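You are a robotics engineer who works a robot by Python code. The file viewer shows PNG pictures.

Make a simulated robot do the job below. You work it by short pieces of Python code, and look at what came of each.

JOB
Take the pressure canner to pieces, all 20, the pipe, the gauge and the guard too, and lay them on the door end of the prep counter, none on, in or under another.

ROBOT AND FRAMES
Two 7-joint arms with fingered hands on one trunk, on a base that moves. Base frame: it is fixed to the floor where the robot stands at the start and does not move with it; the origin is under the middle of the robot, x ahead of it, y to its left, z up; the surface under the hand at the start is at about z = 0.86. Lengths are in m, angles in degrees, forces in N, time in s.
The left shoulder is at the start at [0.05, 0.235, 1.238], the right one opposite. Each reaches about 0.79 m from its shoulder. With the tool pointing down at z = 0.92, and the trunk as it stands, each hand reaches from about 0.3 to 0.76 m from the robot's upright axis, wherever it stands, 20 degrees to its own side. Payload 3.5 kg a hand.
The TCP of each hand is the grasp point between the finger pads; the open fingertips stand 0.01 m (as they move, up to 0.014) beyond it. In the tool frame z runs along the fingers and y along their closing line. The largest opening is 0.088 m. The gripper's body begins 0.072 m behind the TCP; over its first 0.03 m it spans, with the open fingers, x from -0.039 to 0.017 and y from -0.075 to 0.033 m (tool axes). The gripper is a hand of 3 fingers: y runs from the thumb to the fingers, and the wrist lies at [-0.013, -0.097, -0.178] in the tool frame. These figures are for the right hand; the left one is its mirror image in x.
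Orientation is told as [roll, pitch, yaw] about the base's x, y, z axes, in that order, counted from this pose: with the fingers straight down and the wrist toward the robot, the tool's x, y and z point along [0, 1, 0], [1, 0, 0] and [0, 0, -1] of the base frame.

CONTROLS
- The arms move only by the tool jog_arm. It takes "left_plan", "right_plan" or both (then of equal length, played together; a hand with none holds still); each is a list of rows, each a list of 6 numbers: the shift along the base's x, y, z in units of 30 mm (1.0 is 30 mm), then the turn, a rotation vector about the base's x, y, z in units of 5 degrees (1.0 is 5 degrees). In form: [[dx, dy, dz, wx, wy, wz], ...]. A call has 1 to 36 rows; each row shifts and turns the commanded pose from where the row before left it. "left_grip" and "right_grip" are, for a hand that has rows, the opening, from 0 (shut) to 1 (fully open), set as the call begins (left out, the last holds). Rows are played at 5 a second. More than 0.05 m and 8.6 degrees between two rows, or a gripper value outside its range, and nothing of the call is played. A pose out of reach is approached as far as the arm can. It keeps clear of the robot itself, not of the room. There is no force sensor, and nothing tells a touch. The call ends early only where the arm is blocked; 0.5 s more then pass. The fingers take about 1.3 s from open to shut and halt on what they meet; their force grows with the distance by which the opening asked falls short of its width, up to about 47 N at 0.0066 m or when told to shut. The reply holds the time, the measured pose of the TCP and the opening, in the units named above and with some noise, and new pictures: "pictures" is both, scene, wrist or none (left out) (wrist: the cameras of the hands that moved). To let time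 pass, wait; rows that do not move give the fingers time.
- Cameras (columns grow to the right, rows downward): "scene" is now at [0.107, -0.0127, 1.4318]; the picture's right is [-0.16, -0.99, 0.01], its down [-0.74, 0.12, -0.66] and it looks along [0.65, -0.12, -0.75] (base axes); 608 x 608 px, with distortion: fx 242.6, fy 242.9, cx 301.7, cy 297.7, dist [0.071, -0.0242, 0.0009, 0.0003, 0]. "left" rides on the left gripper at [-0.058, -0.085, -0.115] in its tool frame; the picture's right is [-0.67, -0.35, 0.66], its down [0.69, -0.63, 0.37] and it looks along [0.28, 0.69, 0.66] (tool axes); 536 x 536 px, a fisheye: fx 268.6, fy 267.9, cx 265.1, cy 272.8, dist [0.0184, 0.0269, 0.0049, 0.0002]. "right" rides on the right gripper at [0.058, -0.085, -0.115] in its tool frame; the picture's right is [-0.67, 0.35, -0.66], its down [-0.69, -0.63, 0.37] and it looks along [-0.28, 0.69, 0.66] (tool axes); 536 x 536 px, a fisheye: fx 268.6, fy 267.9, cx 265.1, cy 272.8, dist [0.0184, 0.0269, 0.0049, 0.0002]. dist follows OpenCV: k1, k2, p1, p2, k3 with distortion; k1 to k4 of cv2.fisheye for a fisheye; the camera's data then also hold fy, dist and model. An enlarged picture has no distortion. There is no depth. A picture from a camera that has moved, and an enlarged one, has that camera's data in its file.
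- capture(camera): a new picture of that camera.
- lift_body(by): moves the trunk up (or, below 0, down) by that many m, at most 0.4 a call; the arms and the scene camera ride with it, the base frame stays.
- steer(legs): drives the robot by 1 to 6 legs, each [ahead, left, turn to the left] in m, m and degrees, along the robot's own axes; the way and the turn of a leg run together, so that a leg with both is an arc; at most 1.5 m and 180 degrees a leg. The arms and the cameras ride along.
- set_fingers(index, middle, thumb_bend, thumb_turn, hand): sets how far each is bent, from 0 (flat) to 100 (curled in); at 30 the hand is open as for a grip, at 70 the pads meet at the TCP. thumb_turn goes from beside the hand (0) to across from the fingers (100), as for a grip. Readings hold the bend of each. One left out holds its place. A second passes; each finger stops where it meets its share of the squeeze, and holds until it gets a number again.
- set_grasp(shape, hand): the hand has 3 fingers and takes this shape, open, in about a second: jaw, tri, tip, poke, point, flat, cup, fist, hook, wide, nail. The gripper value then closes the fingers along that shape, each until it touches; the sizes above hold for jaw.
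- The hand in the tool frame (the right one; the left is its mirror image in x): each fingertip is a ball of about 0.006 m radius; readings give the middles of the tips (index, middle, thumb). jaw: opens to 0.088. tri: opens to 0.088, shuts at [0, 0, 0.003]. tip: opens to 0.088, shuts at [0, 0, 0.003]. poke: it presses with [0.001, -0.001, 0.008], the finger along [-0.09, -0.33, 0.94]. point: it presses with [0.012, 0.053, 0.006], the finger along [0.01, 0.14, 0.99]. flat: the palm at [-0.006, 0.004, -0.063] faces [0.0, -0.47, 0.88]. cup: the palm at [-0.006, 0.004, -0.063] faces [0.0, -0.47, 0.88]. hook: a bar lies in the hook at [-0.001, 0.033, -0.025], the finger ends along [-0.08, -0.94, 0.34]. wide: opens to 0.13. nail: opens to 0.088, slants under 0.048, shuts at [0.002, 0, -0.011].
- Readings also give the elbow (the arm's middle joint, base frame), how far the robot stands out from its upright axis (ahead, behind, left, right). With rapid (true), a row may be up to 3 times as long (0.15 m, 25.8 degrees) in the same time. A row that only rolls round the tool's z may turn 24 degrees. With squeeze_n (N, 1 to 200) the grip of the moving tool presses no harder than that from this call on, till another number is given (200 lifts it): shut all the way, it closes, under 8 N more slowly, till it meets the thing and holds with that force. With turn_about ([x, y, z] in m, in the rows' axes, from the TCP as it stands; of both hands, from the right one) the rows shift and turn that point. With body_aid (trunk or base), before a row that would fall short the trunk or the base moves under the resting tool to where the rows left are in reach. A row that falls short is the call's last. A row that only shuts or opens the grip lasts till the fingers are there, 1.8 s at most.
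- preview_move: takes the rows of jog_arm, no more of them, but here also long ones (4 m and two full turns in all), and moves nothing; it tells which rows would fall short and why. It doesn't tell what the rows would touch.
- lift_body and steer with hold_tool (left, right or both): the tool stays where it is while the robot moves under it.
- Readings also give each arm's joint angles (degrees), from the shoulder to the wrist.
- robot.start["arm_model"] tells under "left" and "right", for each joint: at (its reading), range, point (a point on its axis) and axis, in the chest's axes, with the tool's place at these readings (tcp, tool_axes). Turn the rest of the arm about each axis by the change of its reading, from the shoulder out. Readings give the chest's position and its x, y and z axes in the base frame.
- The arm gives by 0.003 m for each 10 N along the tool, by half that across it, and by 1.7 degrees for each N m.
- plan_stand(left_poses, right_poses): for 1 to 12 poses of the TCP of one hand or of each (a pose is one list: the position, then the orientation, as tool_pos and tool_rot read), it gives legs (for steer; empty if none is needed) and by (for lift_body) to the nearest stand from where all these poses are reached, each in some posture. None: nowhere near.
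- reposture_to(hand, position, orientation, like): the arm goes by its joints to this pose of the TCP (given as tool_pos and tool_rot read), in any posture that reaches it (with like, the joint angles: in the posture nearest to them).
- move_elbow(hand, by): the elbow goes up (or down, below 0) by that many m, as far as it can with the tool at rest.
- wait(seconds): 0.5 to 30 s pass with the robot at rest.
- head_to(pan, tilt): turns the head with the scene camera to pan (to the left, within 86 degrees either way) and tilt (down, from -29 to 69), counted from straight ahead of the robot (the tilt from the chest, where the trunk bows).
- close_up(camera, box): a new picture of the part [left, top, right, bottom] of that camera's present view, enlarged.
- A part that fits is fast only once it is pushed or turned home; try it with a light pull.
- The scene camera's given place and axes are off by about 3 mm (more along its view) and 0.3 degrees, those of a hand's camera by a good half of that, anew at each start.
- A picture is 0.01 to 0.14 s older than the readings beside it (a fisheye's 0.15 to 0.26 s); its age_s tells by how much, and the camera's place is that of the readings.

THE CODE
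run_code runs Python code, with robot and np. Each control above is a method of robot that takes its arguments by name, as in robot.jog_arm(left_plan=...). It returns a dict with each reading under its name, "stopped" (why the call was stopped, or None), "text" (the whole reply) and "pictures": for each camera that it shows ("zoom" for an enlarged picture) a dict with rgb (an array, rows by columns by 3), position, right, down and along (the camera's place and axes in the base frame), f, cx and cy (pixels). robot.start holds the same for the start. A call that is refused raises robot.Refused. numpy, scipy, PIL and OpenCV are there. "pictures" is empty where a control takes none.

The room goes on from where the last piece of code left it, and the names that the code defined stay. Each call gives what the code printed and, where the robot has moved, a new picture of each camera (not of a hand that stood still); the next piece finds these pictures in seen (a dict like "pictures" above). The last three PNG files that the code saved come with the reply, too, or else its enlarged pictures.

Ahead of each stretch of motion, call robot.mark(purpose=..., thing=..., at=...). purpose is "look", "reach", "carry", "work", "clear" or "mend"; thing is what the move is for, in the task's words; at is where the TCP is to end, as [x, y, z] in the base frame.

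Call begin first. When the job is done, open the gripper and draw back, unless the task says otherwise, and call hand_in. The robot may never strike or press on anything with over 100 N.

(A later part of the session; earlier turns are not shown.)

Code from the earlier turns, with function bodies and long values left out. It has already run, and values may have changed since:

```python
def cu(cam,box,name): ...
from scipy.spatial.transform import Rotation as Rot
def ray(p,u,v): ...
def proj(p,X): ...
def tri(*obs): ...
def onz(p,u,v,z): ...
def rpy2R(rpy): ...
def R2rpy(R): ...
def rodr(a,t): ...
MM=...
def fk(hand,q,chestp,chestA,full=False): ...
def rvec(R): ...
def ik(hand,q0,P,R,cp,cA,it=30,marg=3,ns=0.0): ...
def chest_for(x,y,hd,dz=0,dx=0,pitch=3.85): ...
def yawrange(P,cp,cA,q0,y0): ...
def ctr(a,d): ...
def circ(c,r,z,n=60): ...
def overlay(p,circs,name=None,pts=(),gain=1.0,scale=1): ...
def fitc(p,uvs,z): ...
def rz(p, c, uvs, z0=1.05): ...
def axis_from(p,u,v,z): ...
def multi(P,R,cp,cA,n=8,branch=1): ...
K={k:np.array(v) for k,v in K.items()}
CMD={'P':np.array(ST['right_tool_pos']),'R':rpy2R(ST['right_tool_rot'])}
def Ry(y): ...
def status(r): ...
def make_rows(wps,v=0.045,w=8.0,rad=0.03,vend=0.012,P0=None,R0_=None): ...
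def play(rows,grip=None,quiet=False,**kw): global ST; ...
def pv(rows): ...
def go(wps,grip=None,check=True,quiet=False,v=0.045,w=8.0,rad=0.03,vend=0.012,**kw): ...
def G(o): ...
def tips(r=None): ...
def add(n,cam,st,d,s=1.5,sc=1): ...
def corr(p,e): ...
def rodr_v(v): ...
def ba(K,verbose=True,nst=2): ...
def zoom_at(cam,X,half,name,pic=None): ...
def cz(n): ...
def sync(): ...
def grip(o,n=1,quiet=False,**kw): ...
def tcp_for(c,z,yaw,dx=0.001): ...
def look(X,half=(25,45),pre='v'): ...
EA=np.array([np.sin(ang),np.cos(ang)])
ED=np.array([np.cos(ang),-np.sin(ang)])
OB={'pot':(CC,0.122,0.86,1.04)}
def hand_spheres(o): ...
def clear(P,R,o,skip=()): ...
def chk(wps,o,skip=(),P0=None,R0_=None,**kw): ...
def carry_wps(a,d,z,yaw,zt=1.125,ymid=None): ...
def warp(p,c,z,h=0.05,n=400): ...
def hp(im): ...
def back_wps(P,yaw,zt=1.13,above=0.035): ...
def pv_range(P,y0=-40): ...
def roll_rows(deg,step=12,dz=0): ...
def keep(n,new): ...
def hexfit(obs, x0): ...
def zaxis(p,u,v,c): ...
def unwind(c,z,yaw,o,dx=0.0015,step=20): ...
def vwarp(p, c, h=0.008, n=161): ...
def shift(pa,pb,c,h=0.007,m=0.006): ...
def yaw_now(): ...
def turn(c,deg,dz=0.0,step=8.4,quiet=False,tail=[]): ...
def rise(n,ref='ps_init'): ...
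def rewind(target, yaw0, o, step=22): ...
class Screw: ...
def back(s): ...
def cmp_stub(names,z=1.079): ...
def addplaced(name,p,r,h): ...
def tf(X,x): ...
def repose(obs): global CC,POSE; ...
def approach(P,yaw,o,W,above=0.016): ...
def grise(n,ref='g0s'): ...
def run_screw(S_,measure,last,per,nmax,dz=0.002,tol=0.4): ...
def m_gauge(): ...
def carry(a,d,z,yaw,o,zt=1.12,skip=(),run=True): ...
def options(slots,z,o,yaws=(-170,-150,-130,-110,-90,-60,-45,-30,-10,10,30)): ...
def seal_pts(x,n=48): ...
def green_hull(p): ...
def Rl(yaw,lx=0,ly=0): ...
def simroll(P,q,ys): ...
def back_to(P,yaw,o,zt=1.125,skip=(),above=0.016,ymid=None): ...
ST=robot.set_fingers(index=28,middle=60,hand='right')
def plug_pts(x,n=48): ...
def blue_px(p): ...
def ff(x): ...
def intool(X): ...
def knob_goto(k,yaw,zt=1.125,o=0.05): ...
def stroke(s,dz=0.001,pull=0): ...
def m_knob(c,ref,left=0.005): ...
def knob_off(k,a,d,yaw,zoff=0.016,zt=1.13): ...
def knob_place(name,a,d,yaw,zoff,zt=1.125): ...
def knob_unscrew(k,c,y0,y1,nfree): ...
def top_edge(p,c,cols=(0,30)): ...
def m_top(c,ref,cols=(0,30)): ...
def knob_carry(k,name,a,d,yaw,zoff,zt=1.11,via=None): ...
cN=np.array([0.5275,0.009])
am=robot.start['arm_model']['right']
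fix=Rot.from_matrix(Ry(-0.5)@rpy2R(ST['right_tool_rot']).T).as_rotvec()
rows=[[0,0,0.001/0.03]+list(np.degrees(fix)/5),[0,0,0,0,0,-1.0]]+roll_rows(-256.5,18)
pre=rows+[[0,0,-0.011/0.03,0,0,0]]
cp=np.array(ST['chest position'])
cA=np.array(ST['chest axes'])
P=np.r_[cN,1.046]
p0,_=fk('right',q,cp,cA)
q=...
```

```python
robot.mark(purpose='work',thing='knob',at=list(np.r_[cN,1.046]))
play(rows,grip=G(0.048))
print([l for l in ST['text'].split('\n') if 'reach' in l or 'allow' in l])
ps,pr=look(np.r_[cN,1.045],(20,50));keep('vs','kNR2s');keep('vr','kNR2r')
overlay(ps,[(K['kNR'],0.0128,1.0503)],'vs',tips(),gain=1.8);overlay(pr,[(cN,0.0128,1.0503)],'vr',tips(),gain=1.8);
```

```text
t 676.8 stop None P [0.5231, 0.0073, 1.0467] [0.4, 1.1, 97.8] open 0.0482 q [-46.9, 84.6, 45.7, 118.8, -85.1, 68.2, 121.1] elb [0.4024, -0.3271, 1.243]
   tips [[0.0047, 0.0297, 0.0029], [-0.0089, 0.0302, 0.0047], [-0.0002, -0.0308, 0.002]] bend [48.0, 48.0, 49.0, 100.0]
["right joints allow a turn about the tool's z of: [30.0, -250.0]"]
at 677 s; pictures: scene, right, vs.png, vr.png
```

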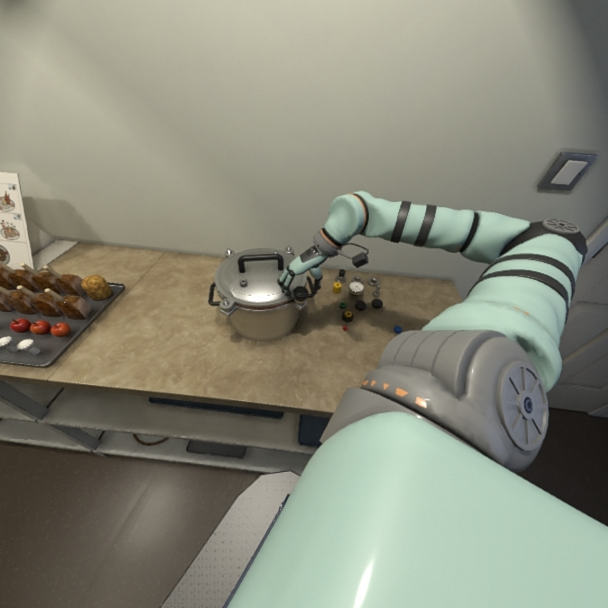

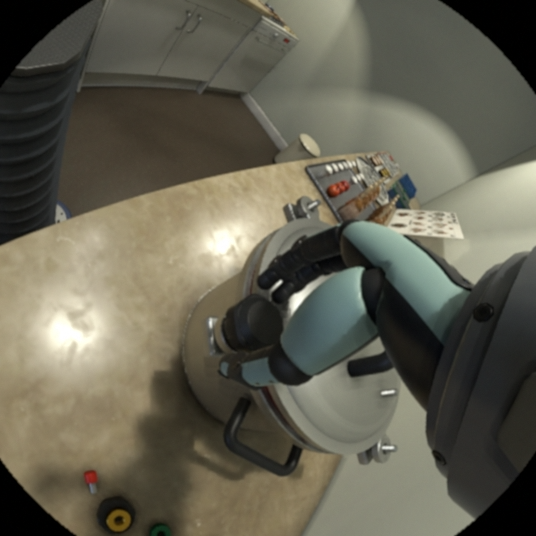

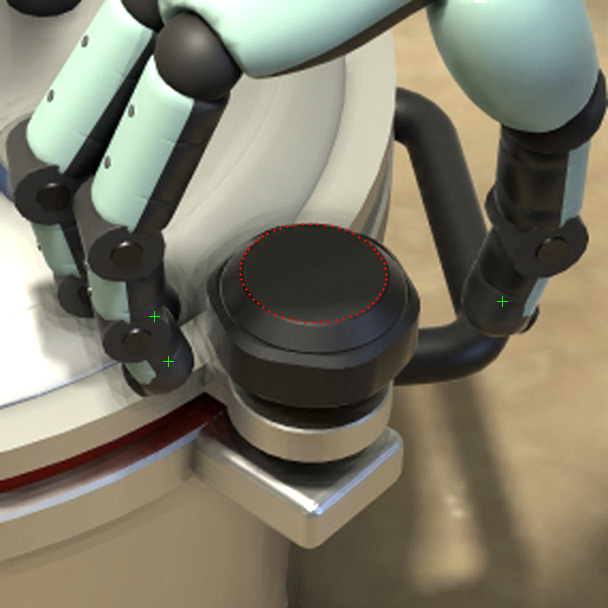

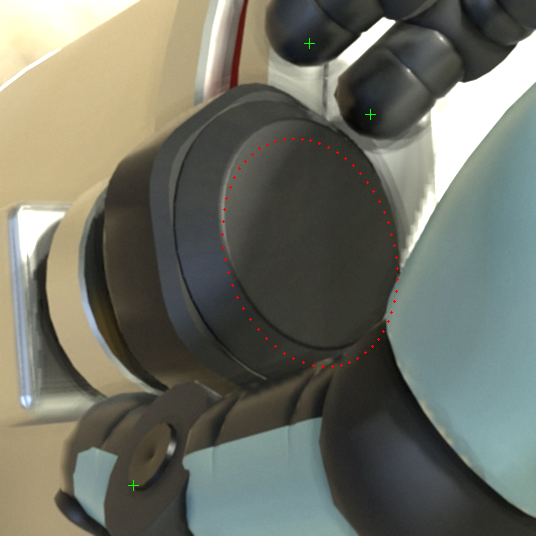

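```python
cN=np.array([0.5285,0.0104])
sync()
fix=Rot.from_matrix(Ry(97.8)@CMD['R'].T).as_rotvec()
e=tcp_for(cN,1.0450,97.8,0.0006)-CMD['P']
play([list(e/0.03*f)+list(np.degrees(fix)/5*f) for f in(0.5,0.5)],quiet=False)
S=Screw(cN,1.0450,-262.2,-45,0.048,15,CMD['P'].copy(),dx=0.0006);S.shut=0.02
S.stroke(dz=0.0008);per=217.2/360*1.25;S.z+=per/1000
print([l for l in ST['text'].split('\n') if 'reach' in l or 'allow' in l]);status(ST)
ps,pr=look(np.r_[cN,1.045],(20,50));keep('vs','kNR3s');keep('vr','kNR3r')
overlay(ps,[(K['kNR'],0.0128,1.0511)],'vs',tips(),gain=1.8);overlay(pr,[(cN,0.0128,1.0511)],'vr',tips(),gain=1.8);
```

```text
t 677.6 stop None P [0.5272, 0.0114, 1.0442] [0.0, 0.1, 97.9] open 0.0482 q [-45.8, 84.7, 44.3, 118.0, -84.2, 67.0, 120.3] elb [0.4003, -0.3264, 1.2412]
   tips [[0.0047, 0.0297, 0.0029], [-0.0089, 0.0302, 0.0047], [-0.0002, -0.0308, 0.002]] bend [48.0, 48.0, 49.0, 100.0]
stroke 1 t 684.8 None P [0.5282, 0.0126, 1.0449] [-0.3, -0.1, -45.2] dz mm 1.5 open 0.0312 0.0298 [[0.0043, 0.0218, 0.0032], [-0.0098, 0.022, 0.0039], [-0.0018, -0.0211, 0.0018]]
["right joints allow a turn about the tool's z of: [250.0, -40.0]"]
t 684.8 stop None P [0.5282, 0.0126, 1.0449] [-0.3, -0.1, -45.2] open 0.0298 q [-28.3, 133.9, 16.1, 130.3, -121.5, 96.1, -58.9] elb [0.4423, -0.1476, 1.4051]
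   tips [[0.0043, 0.0218, 0.0032], [-0.0098, 0.022, 0.0039], [-0.0018, -0.0211, 0.0018]] bend [56.0, 55.0, 57.0, 100.0]
at 685 s; pictures: scene, right, vs.png, vr.png
```

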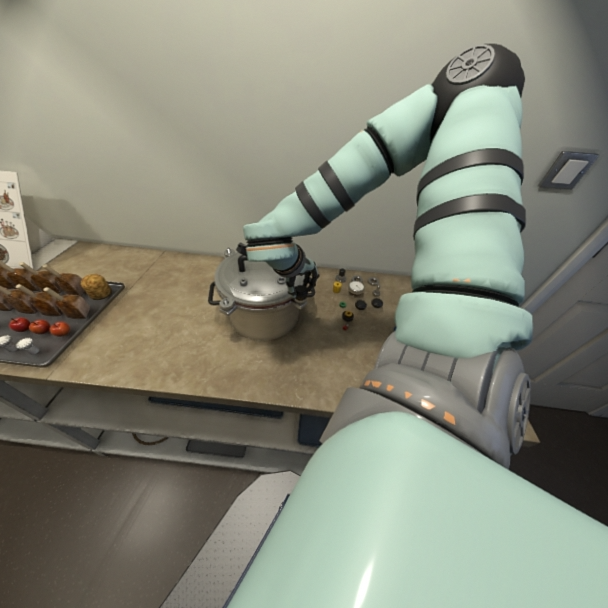

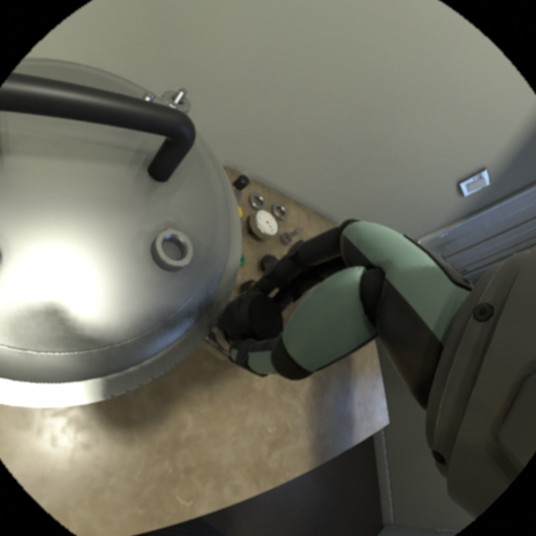

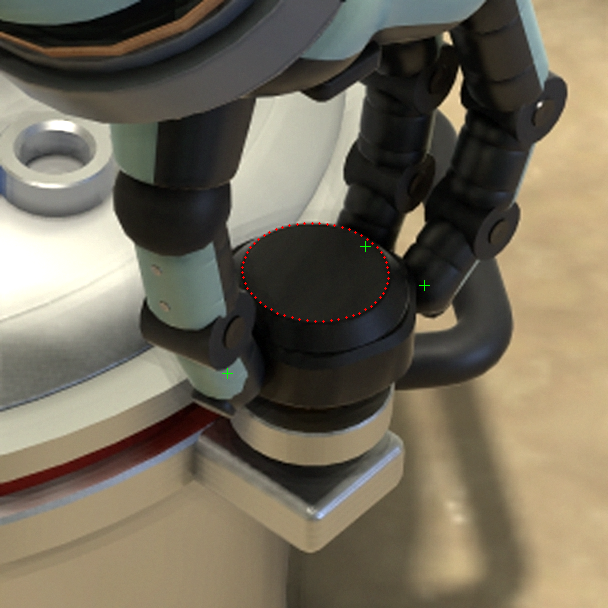

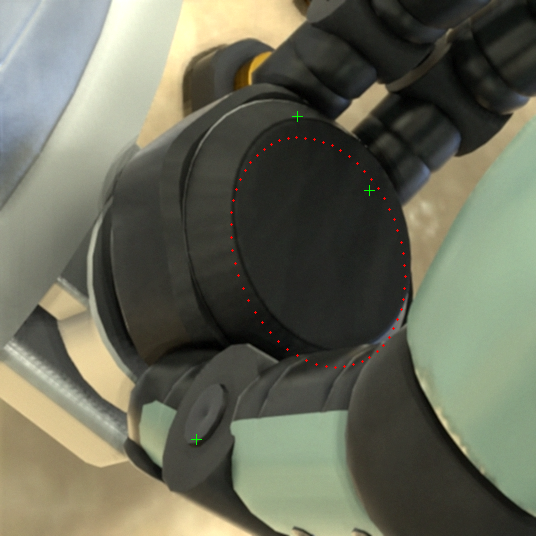

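```python
cK=np.array(K['kNR'][:2])
m=m_top(cK,'kNR2s',(0,25));h=m();print('rise since stroke 1',h)
h,free=run_screw(S,m,h,per,4,dz=0.0008,tol=0.45)
print(h,free,[l for l in ST['text'].split('\n') if 'reach' in l or 'allow' in l]);status(ST)
ps,pr=look(np.r_[cN,1.045],(20,50))
overlay(ps,[(K['kNR'],0.0128,1.0503+h/1000)],'vs',tips(),gain=1.8);overlay(pr,[(cN,0.0128,1.0503+h/1000)],'vr',tips(),gain=1.8);
```

```text
rise since stroke 1 0.5480646210733084
   start error mm [ 0.4 -0.8  2.2]
stroke 2 t 696.4 None P [0.5277, 0.0106, 1.0438] [-0.6, -0.1, -45.1] dz mm 0.5 open 0.0278 0.029 [[0.0045, 0.0214, 0.0034], [-0.009, 0.0208, 0.0043], [-0.0021, -0.0212, 0.002]]
   rise 1.27 step 0.72
   start error mm [ 0.1 -1.2  2.2]
stroke 3 t 707.7 None P [0.5273, 0.0101, 1.0446] [-0.3, -0.2, -45.1] dz mm 1.1 open 0.0309 0.0309 [[0.0045, 0.0216, 0.003], [-0.0092, 0.02, 0.0026], [0.0007, -0.0222, 0.0025]]
   rise 2.03 step 0.76
   start error mm [0.5 0.5 2.7]
stroke 4 t 719.6 None P [0.5285, 0.0111, 1.045] [-0.3, -0.1, -45.4] dz mm 0.6 open 0.0318 0.031 [[0.0065, 0.0204, 0.0032], [-0.0094, 0.0221, 0.0036], [0.0004, -0.0212, 0.0029]]
   rise 2.83 step 0.8
   start error mm [-1.2  1.2  2.8]
stroke 5 t 730.9 None P [0.5274, 0.0122, 1.0467] [-0.2, 0.2, -45.4] dz mm 1.6 open 0.0328 0.0298 [[0.0059, 0.0218, 0.0045], [-0.0084, 0.0223, 0.0032], [-0.0009, -0.0205, 0.0027]]
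   rise 3.67 step 0.84
3.6719778905812746 False ["right joints allow a turn about the tool's z of: [250.0, -40.0]"]
t 730.9 stop None P [0.5274, 0.0122, 1.0467] [-0.2, 0.2, -45.4] open 0.0298 q [-28.5, 132.9, 16.8, 130.4, -122.1, 97.1, -59.3] elb [0.4446, -0.1572, 1.3987]
   tips [[0.0059, 0.0218, 0.0045], [-0.0084, 0.0223, 0.0032], [-0.0009, -0.0205, 0.0027]] bend [55.0, 56.0, 58.0, 100.0]
at 731 s; pictures: scene, vs.png, vr.png
```

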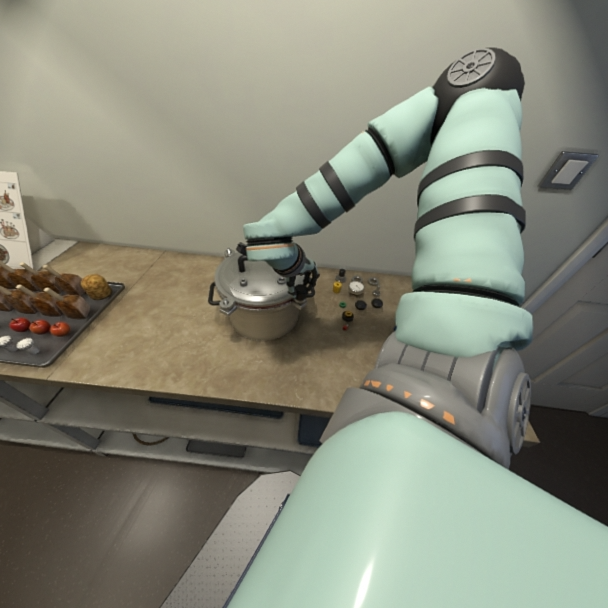

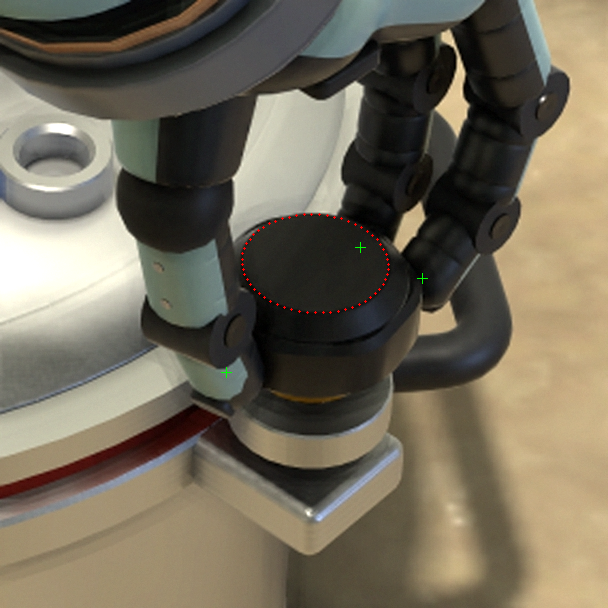

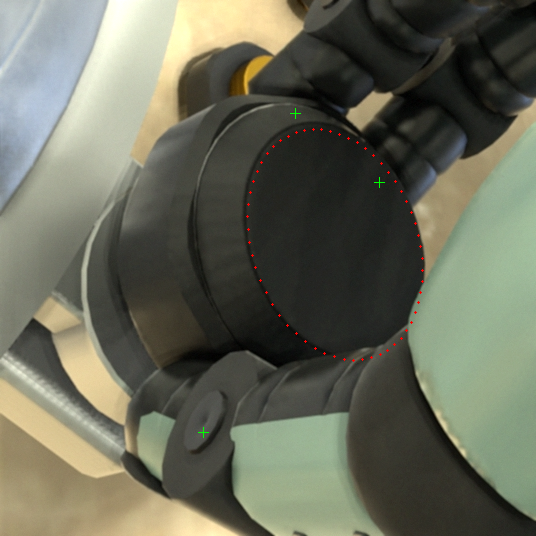

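```python
S.z=1.0470;S.start=S.start+[0,0,0.0003];S.y1=-38
S.back();print(ST['right_tool_pos'])
ps,pr=look(np.r_[cN,1.045],(20,50))
overlay(ps,[(K['kNR'],0.0128,1.0503+h/1000)],'vs',tips(),gain=1.8);overlay(pr,[(cN,0.0128,1.0503+h/1000)],'vr',tips(),gain=1.8);
```

```text
start error mm [ 0.6 -1.2  1.3]
[0.5273, 0.0115, 1.0457]
at 735 s; pictures: scene, right, vs.png, vr.png
```

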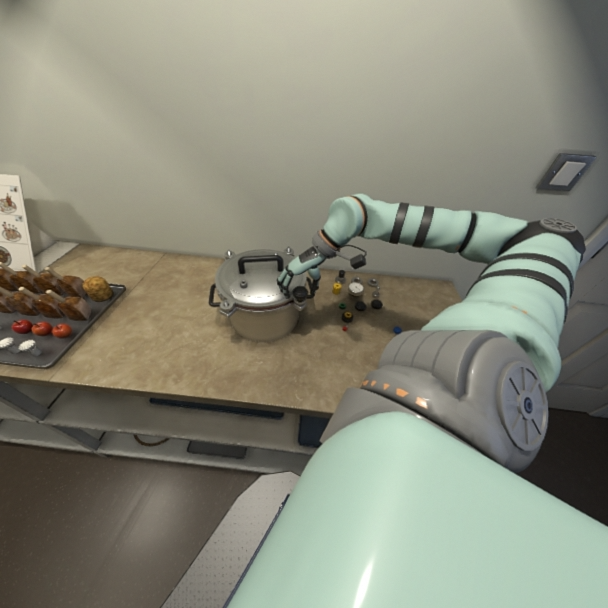

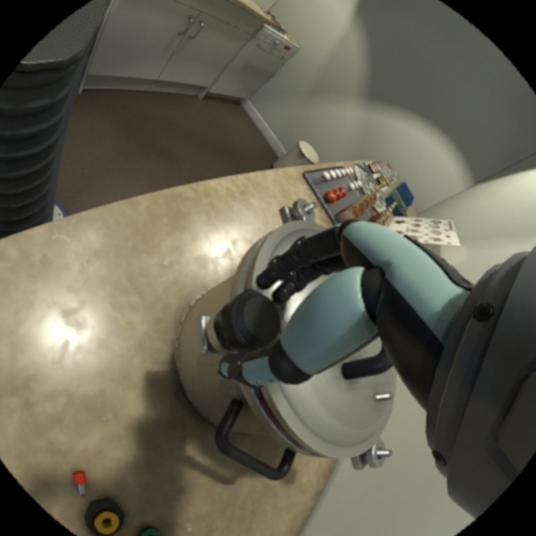

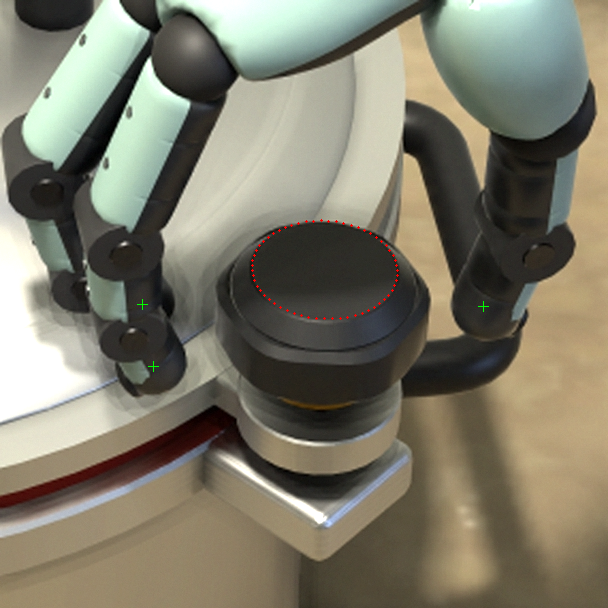

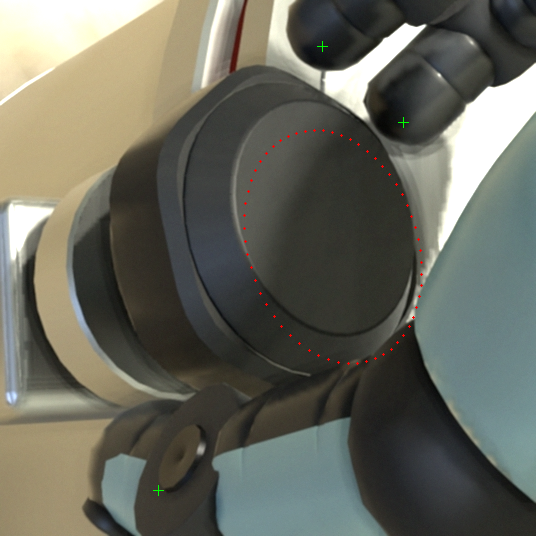

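```python
S.stroke(dz=0.0012);h2=m();print(h2,h2-h)
ps,pr=look(np.r_[cN,1.045],(20,50))
overlay(ps,[(K['kNR'],0.0128,1.0503+h2/1000)],'vs',tips(),gain=1.8);overlay(pr,[(cN,0.0128,1.0503+h2/1000)],'vr',tips(),gain=1.8);
options([(0.30,0.298),(0.245,0.31),(0.345,0.285),(0.46,0.33)],0.88,0.048,yaws=(-170,-150,-130,-110,-90,-70))
```

```text
stroke 6 t 742.3 None P [0.5286, 0.0117, 1.0455] [-0.2, -0.2, -38.4] dz mm 0.8 open 0.0294 0.0283 [[0.0053, 0.0211, 0.0039], [-0.0098, 0.0196, 0.0031], [-0.0005, -0.0229, 0.0027]]
4.539144975277168 0.8671670846958932
(0.3, 0.298) [(-150, 0.007, 0.03), (-130, 0.007, 0.029), (-110, 0.007, 0.032), (-90, 0.015, 0.037), (-70, 0.019, 0.045)]
(0.245, 0.31) [(-150, 0.004, 0.03), (-130, 0.01, 0.029), (-110, 0.016, 0.032), (-90, 0.028, 0.039), (-70, 0.018, 0.037)]
(0.345, 0.285) []
(0.46, 0.33) []
at 742 s; pictures: scene, right, vs.png, vr.png
```

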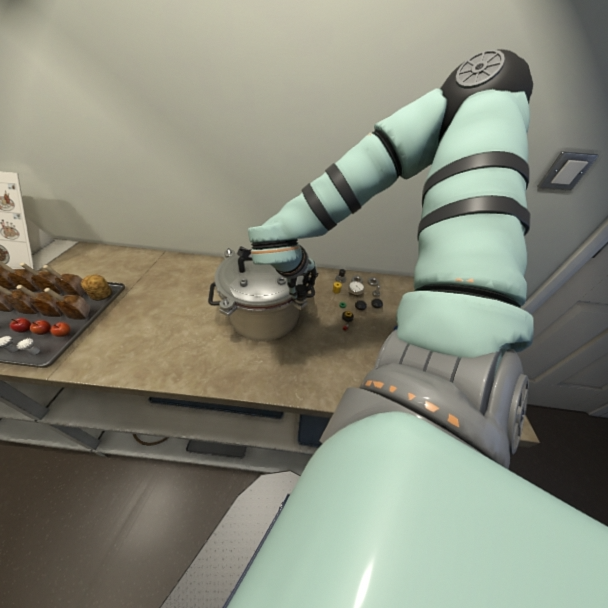

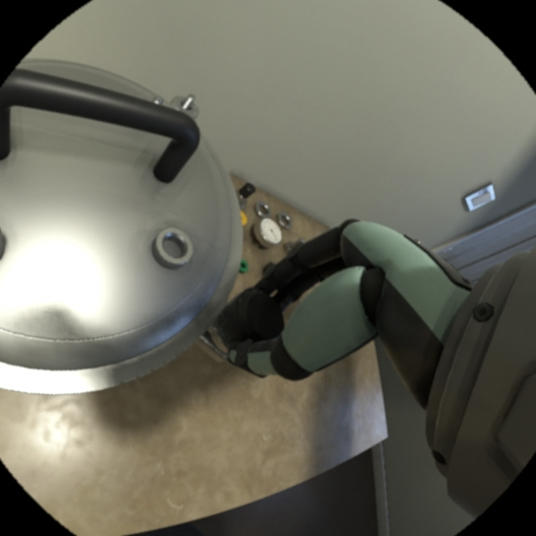

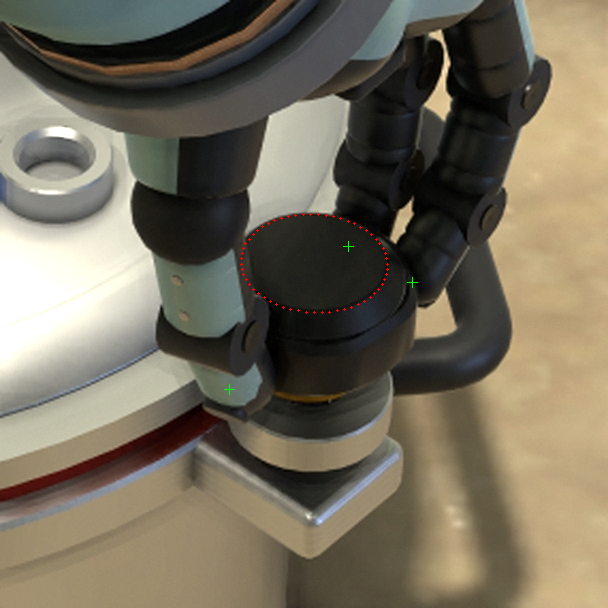

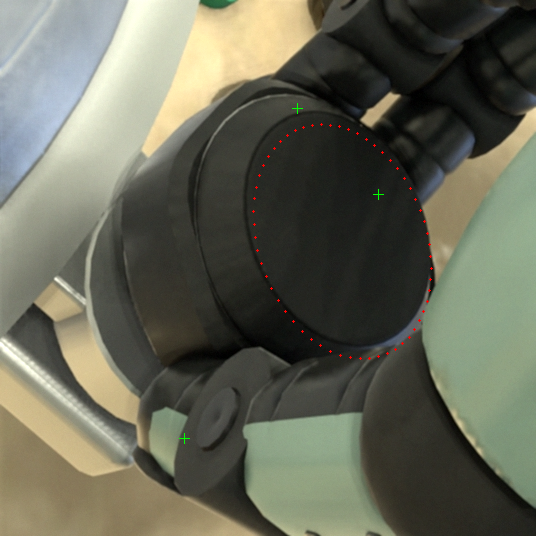

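```python
robot.mark(purpose='carry',thing='knob',at=list(np.r_[ctr(0.30,0.298),0.875]))
play([[0,0,0.002/0.03,0,0,0]]*2)
h3=m();print(h3-h2)
ps,pr=look(np.r_[cN,1.045],(20,50))
```

```text
t 743.0 stop None P [0.5284, 0.0107, 1.0499] [-0.3, -0.1, -38.6] open 0.0283 q [-23.7, 131.3, 13.0, 133.2, -125.9, 96.2, -63.5] elb [0.4392, -0.1688, 1.4044]
   tips [[0.0053, 0.0211, 0.0039], [-0.0098, 0.0196, 0.0031], [-0.0005, -0.0229, 0.0027]] bend [56.0, 57.0, 59.0, 100.0]
2.8420911370228623
at 743 s; pictures: scene, right, vs.png, vr.png
```

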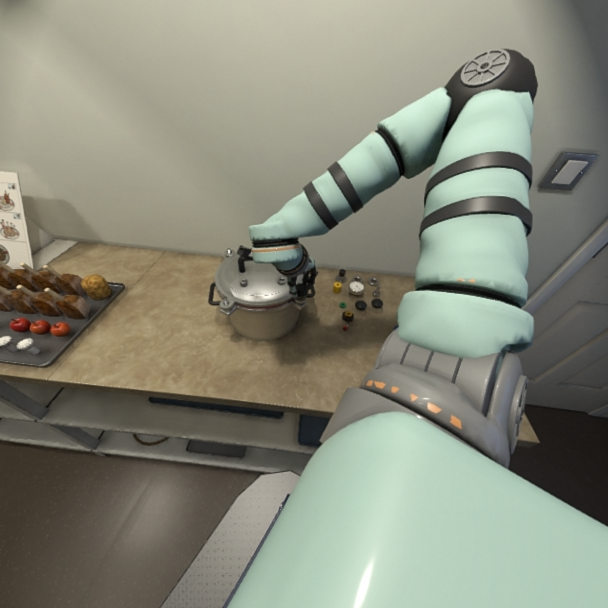

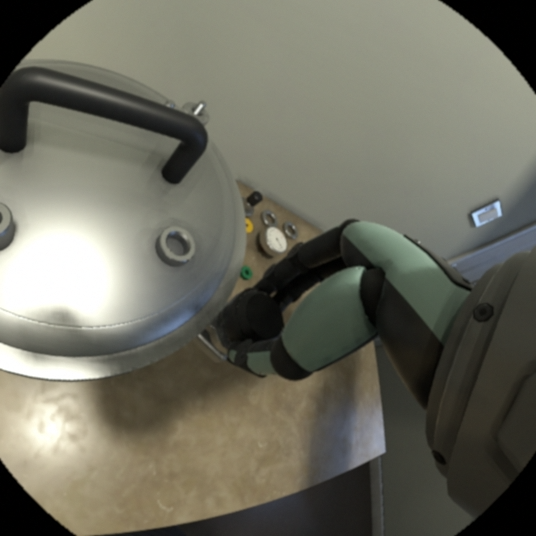

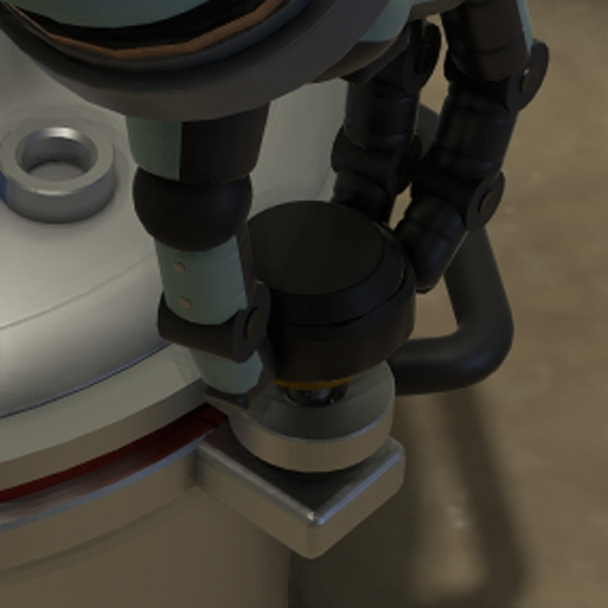

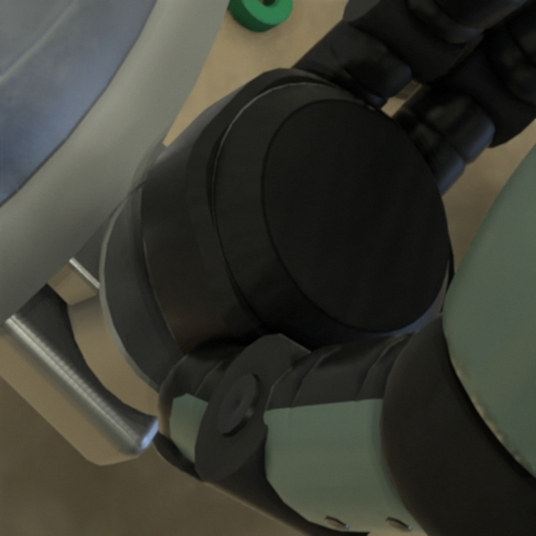

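```python
k='kNR'
c0=OB.pop(k);OB['stud'+k]=(c0[0],0.016,1.0,1.028)
sync();p=ctr(0.30,0.298);c=CMD['P'].copy();y0=R2rpy(CMD['R'])[2];z=0.8755;yaw=-80
W=[(c+[0,0,0.035],y0-3),(np.r_[c[:2]+(p-c[:2])*0.35,1.09],y0+(yaw-y0)*0.5),(np.r_[p+(c[:2]-p)*0.1,1.03],yaw),(np.r_[p,z+0.07],yaw),(np.r_[p,z],yaw)]
assert chk(W,0.036,('pot','stud'),rad=0.018,v=0.035)>0.004;print('   released:',clear(np.r_[p,z],Ry(yaw),0.049))
go(W,grip=G(0.02),rad=0.018,v=0.035,vend=0.004,squeeze_n=10)
ps,pr=look(CMD['P']-[0,0,0.005],(0,70),'u')
```

```text
rows 14 fingers (0.02, 'p_plug', 13) body (0.038, 'p_knob2', 13) | every row is in reach
   released: [(np.float64(0.019817667512799363), 'p_plug'), (np.float64(0.03788399429677039), 'p_knob2')]
t 746.9 stop None P [0.5967, -0.2459, 0.8758] [0.1, 0.1, -79.7] open 0.0283 q [14.1, 110.0, -69.3, 107.2, -130.3, 70.7, -44.2] elb [0.4526, -0.255, 1.303]
   tips [[0.0055, 0.0195, 0.0038], [-0.0098, 0.0196, 0.0031], [-0.0013, -0.0233, 0.0014]] bend [56.0, 58.0, 58.0, 100.0]
Traceback (most recent call last):
  File "code147", line 7, in <module>
    ps,pr=look(CMD['P']-[0,0,0.005],(0,70),'u')
    ^^^^^
ValueError: not enough values to unpack (expected 2, got 1)
at 747 s; pictures: scene, right, ur.png
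```

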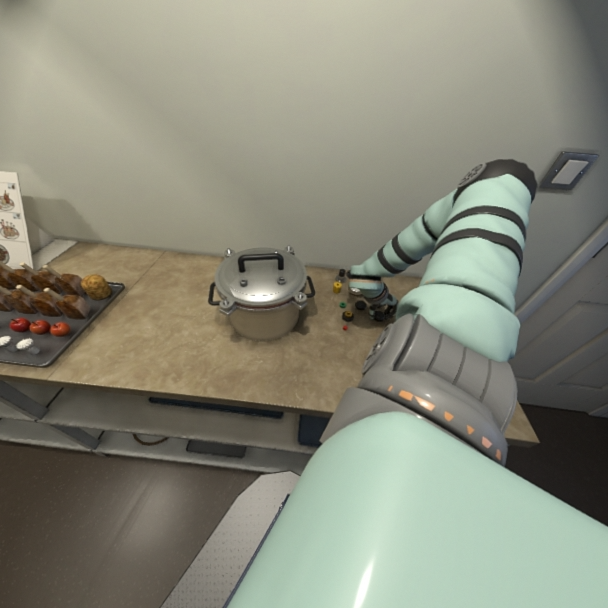

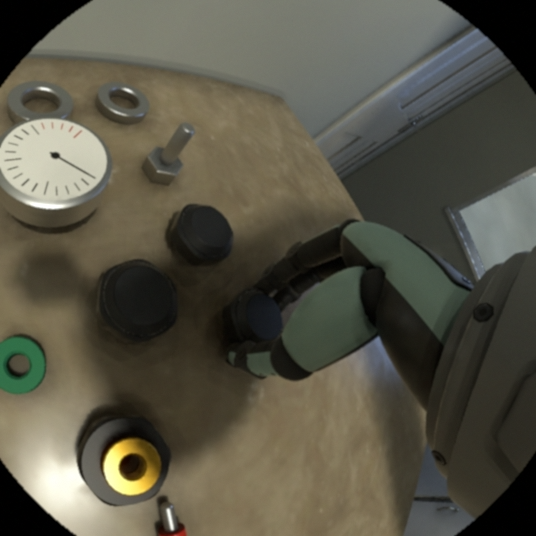

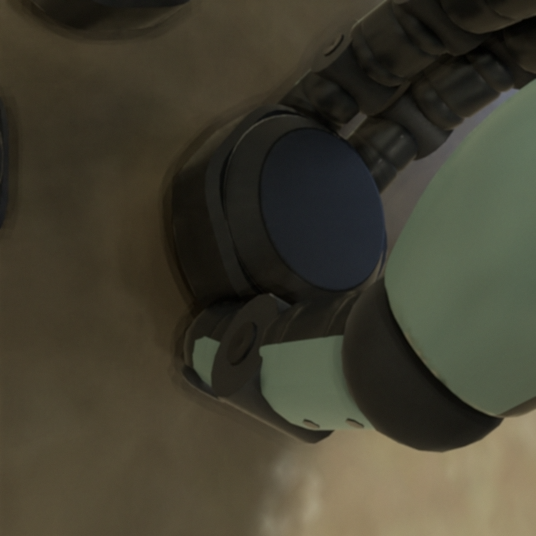

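```python
robot.mark(purpose='clear',thing='knob',at=list(CMD['P']+[0,0,0.07]))
grip(0.05)
addplaced('knob4',p,0.019,0.025)
look(CMD['P']-[0,0,0.005],(0,70),'u')
ps=zoom_at('scene',np.r_[0.6215,0.109,1.04],62,'lid0')
ph=zoom_at('scene',np.r_[0.6215,0.109,1.06],32,'lidh')
```

```text
t 748.1 stop None P [0.5971, -0.2467, 0.8756] [0.1, 0.2, -79.7] open 0.05 q [14.1, 109.8, -69.2, 107.1, -130.4, 70.8, -44.2] elb [0.4545, -0.2525, 1.2993]
   tips [[0.0061, 0.0314, 0.0039], [-0.0091, 0.0302, 0.0024], [-0.0017, -0.0315, 0.0026]] bend [47.0, 48.0, 48.0, 100.0]
at 748 s; pictures: scene, right, ur.png, lid0.png, lidh.png
```

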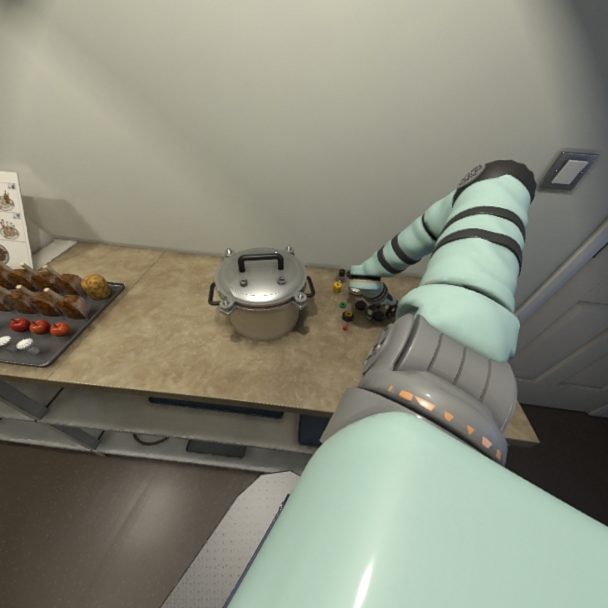

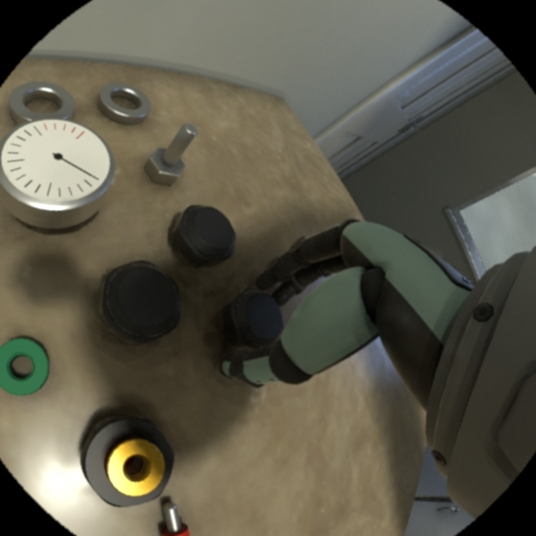

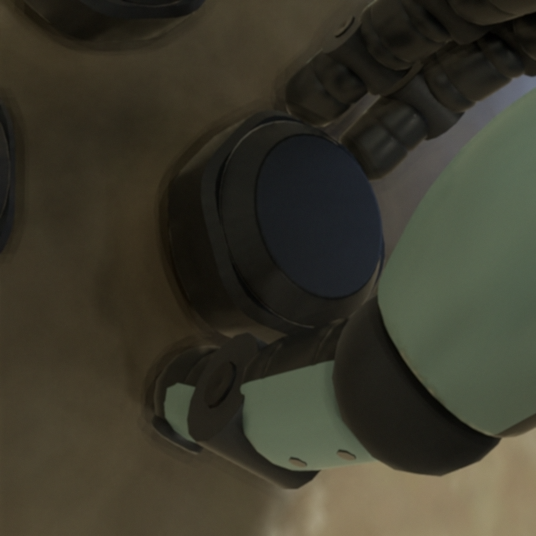

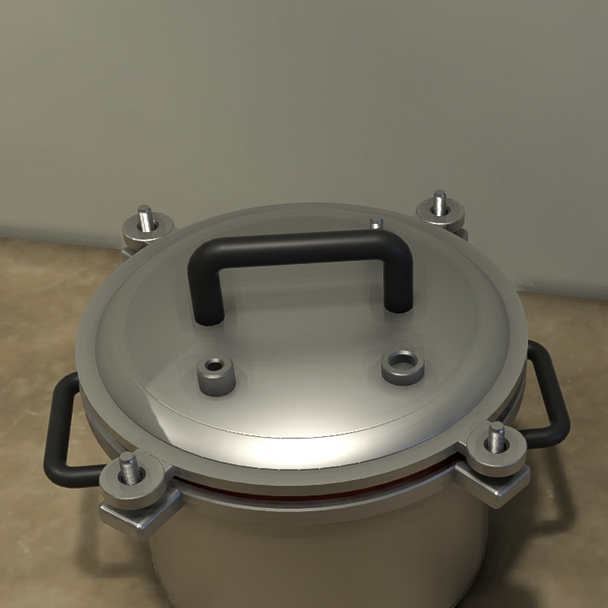

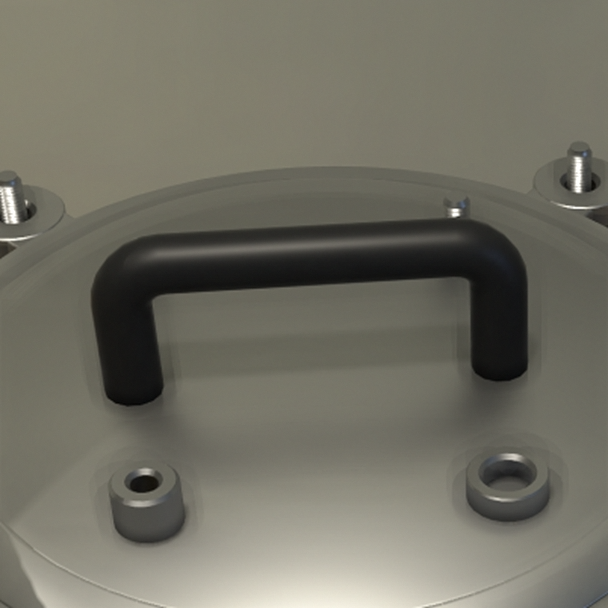

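```python
ps=cz('lid0');ph=cz('lidh')
E=[onz(ps,u,v,1.027) for u,v in[(148,226),(441,210),(496,443),(132,476)]];E=np.array(E);print(E.round(4),E.mean(0))
T=np.array([onz(ps,u,v,1.039) for u,v in[(144,207),(440,192),(497,426),(127,456)]]);print(T.round(4),T.mean(0))
LC=E.mean(0)[:2]
for zz in(1.075,1.0765,1.078): print(zz,onz(ph,180,263,zz).round(4),onz(ph,430,247,zz).round(4))
print('feet',onz(ph,133,388,1.038).round(4),onz(ph,499,364,1.038).round(4))
ang=np.degrees(np.arctan2(*(E[0]+E[1]-E[2]-E[3])[[1,0]]));print('ang',ang)
print(EA,ED,ctr(0.135,0.40))
for yg,yp in((7.3,-9),(7.3,-99),(-172.7,-99),(-172.7,-189)):
    c=CMD['P'].copy();P=np.r_[LC,1.0745];pl=ctr(0.135,0.40)
    W=[(c+[0,0,0.08],None),(np.r_[c[:2]+[0,0.05],1.13],-80+(yg+80)*0.3),(np.r_[LC,1.14],yg),(P,yg),(P+[0,0,0.08],yg),(np.r_[pl,1.15],yp),(np.r_[pl,0.92],yp)]
    rows,_,_=make_rows(W,v=0.06,w=10);print(yg,yp,len(rows),pv(rows))
```

```text
[[0.7132 0.2068 1.027 ]
 [0.7339 0.034  1.027 ]
 [0.529  0.0103 1.027 ]
 [0.5072 0.1822 1.027 ]] [0.6208 0.1083 1.027 ]
[[0.7148 0.2075 1.039 ]
 [0.7351 0.0347 1.039 ]
 [0.5285 0.0104 1.039 ]
 [0.5084 0.1827 1.039 ]] [0.6217 0.1088 1.039 ]
1.075 [0.6194 0.1422 1.075 ] [0.6279 0.077  1.075 ]
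1.0765 [0.6173 0.1418 1.0765] [0.6257 0.0769 1.0765]
1.078 [0.6152 0.1414 1.078 ] [0.6236 0.0767 1.078 ]
feet [0.6134 0.1581 1.038 ] [0.6251 0.059  1.038 ]
ang 6.699043472279146
[0.1573 0.9876] [ 0.9876 -0.1573] [ 0.6698 -0.4266]
7.3 -9 28 right hand would fall short: row 20, 21, 22, 23, 24, 25, 26, 27, 28 (row 20: joint 1, 7 at its end (1 is at the shoulder); short by 0.022 m and 0.0 degrees; another posture of the arm reaches the last pose; with body_aid the robot looks for a place from which the rows are in reach)
7.3 -99 30 every row is in reach
-172.7 -99 29 right hand would fall short: row 12, 13, 14, 15 (row 12: joint 1, 2 at its end (1 is at the shoulder); short by 0.024 m and 5.0 degrees; another posture of the arm reaches the last pose; with body_aid the robot looks for a place from which the rows are in reach)
-172.7 -189 29 right hand would fall short: row 12, 13, 14, 21, 22, 23, 24, 25, 26, 27, 28, 29 (row 12: joint 1, 2 at its end (1 is at the shoulder); short by 0.024 m and 5.0 degrees; no clear posture reaches the last pose from here; it does with the base 0.0 m ahead and -0.1 to the left and the trunk moved by -0.15; with body_aid the robot looks for a place from which the rows are in reach)
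at 748 s; pictures: scene
```

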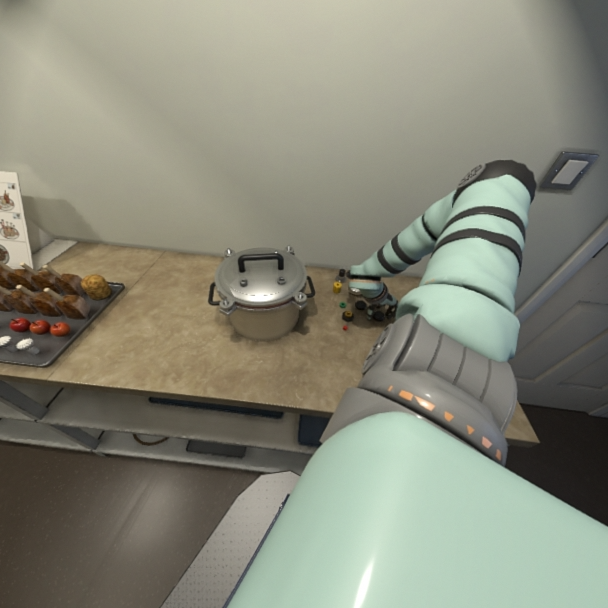

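```python
def chest_at(h):
    b=np.array(ST['robot x, y, heading']);Rz=rodr_v([0,0,np.radians(h-b[2])]);o=np.r_[b[:2],0]
    return o+Rz@(np.array(ST['chest position'])-o),np.array(ST['chest axes'])@Rz.T,Rz,o
rg=MM['right']['rg']
def marg(q): return np.minimum(q-rg[:,0],rg[:,1]-q)
def simpath(q,W,cp,cA,P0,R0_):
    rows,_,_=make_rows(W,P0=P0,R0_=R0_,v=0.02,w=5);P=np.array(P0);R=R0_;okall=True;mm=np.full(7,999.)
    for row in rows:
        P=P+np.array(row[:3])*0.03;R=Rot.from_rotvec(np.radians(np.array(row[3:])*5)).as_matrix()@R
        q,ok=ik('right',q,P,R,cp,cA);okall&=ok;mm=np.minimum(mm,marg(q))
    return q,okall,mm.round(0)
cp,cA,_,_=chest_at(51.9)
c=CMD['P'].copy();P=np.r_[LC,1.0745]
Wl=[(c+[0,0,0.08],None),(np.r_[c[:2]+[0,0.05],1.13],-54),(np.r_[LC,1.14],7.3),(P,7.3),(P+[0,0,0.07],7.3)]
q1,ok,mm=simpath(np.array(ST['right_joint angles']),Wl,cp,cA,c,CMD['R']);print(q1.round(0),ok,mm)
rng=np.random.default_rng(0)
def best_post(P,R,cp,cA,n=25):
    out=[]
    for i in range(n):
        q,ok=ik('right',q1+rng.normal(size=7)*35,P,R,cp,cA,it=60)
        if ok: out.append(marg(q).min())
    return round(max(out)) if out else None
for h in(10,20,30,40):
    cp,cA,Rz,o=chest_at(h);P1=o+Rz@(P+[0,0,0.07]-o);R1=Rz@Ry(7.3);pl=ctr(0.135,0.40)
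    for yp in(-9,-99):
        q2,ok,mm=simpath(q1,[(np.r_[pl,1.1],yp),(np.r_[pl,0.92],yp)],cp,cA,P1,R1);print(h,yp,ok,q2.round(0),mm)
    print('    pot',[best_post(np.r_[LC,0.92],Ry(y),cp,cA,8) for y in(-80,-30,10,50)],'gask',[best_post(np.r_[ctr(0.135,0.135),0.88],Ry(y),cp,cA,8) for y in(-120,-80,-30,10)],'rack',[best_post(np.r_[ctr(0.385,0.105),0.9],Ry(y),cp,cA,8) for y in(-120,-80,-30,10)])
```

```text
[  49.   96.  -32.  116. -148.  109. -136.] True [81.  3. 78. 16. 14. 55. 36.]
10 -9 False [  70.   73.  -99.   54.  -85.   29. -168.] [66. 52. 27. 32. 17. 59.  3.]
10 -99 False [  68.   45.  -65.   20. -161.  102. -109.] [83. 53. 70. 15.  3. 41. 36.]
    pot [None, 14, 13, None] gask [25, 7, None, 22] rack [37, 8, 6, None]
20 -9 False [  68.   88. -107.   66.  -80.   20. -162.] [63. 43. 23. 30. 19. 60.  3.]
20 -99 True [  59.   61.  -63.   32. -156.  102. -105.] [93. 51. 75. 30.  3. 39. 37.]
    pot [None, 16, 27, 3] gask [33, 6, None, 7] rack [19, 8, None, 5]
30 -9 False [  60.  101. -110.   72.  -64.   12. -169.] [75. 23. 16. 29. 20. 60.  3.]
30 -99 True [  37.   78.  -46.   50. -156.  105. -101.] [103.  44.  95.  29.   3.  37.  38.]
    pot [27, 14, 11, 22] gask [31, 10, None, None] rack [25, 9, None, None]
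40 -9 False [  82.  112. -144.   77.  -55.    2. -169.] [64. 12.  3. 28. 20. 60.  3.]
40 -99 True [  21.   94.  -55.   58. -127.   89.  -87.] [87. 25. 92. 28. 17. 55. 39.]
    pot [24, 6, 14, 20] gask [26, 3, None, None] rack [18, 6, None, None]
at 748 s; pictures: none, as the robot has not moved
```

```python
for h in(51.9,45,35):
    cp,cA,Rz,o=chest_at(h);P1=o+Rz@(P+[0,0,0.07]-o);R1=Rz@Ry(7.3);pl=ctr(0.135,0.40)
    q2,ok,mm=simpath(q1,[(np.r_[pl,1.1],-99),(np.r_[pl,0.92],-99)],cp,cA,P1,R1);print(h,ok,q2.round(0),mm)
    print('    gask',[best_post(np.r_[ctr(0.135,0.135),0.88],Ry(y),cp,cA,8) for y in(-180,-150,-120,-90)],'rack',[best_post(np.r_[ctr(0.385,0.105),0.9],Ry(y),cp,cA,8) for y in(-180,-150,-120,-90)])
print(chk(Wl[:4],0.04,('lidhandle',)))
```

```text
51.9 True [  33.  105. -104.   62.  -86.   60.  -81.] [99.  9. 43. 23. 18. 55. 39.]
    gask [33, 29, 26, 6] rack [22, 20, 13, 4]
45 True [  25.  101.  -76.   61. -107.   75.  -82.] [91. 18. 71. 27. 17. 55. 39.]
    gask [32, 30, 26, 15] rack [24, 22, 16, 5]
35 True [  24.   84.  -40.   55. -149.  102.  -97.] [ 90.  35. 106.  29.  13.  43.  38.]
    gask [38, 36, 27, 14] rack [32, 28, 17, 12]
rows 17 fingers (-0.002, 'p_knob4', 0) body (0.031, 'p_knob4', 0) | every row is in reach
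-0.002
at 748 s; pictures: scene
```

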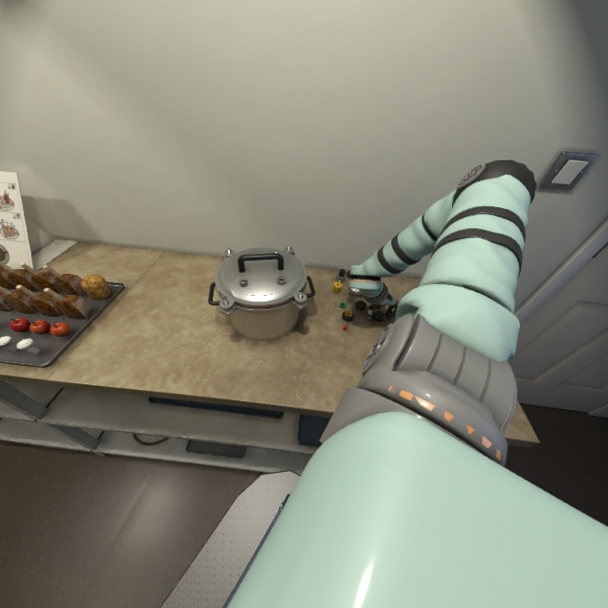

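```python
LC=np.array([0.6210,0.1088]);P=tcp_for(LC,1.0745,7.0,0.001)
robot.mark(purpose='reach',thing='lid',at=list(P))
c=CMD['P'].copy()
W=[(c+[0,0,0.08],None),(np.r_[c[:2]+[0,0.06],1.12],-54),(np.r_[P[:2],1.135],7.0),(P,7.0)]
assert chk(W,0.05,('lidhandle',),rad=0.022)>0.002
approach(P,7.0,0.05,W,above=0.02)
ps,pr=look(np.r_[LC,1.07],(40,110))
ub=np.array([-np.sin(np.radians(7)),np.cos(np.radians(7)),0])
pts=[np.r_[LC,1.0765]+ub*s for s in(-0.05,-0.025,0,0.025,0.05)]
overlay(pr,[],'vr',pts+list(tips()),gain=1.5);overlay(ps,[],'vs',pts+list(tips()),gain=1.5);
```

```text
rows 17 fingers (0.003, 'p_knob4', 0) body (0.031, 'p_knob4', 0) | every row is in reach
t 752.9 stop None P [0.6218, 0.1102, 1.0743] [0.2, 0.0, 7.1] open 0.0505 q [-32.8, 131.5, 21.4, 113.2, -122.9, 63.0, -100.2] elb [0.4486, -0.1574, 1.3927]
   tips [[0.0061, 0.0314, 0.0039], [-0.0089, 0.0309, 0.0031], [0.0004, -0.0306, 0.0025]] bend [47.0, 48.0, 47.0, 100.0]
   error mm [-0.9 -0.4  0.2]
at 753 s; pictures: scene, right, vr.png, vs.png
```

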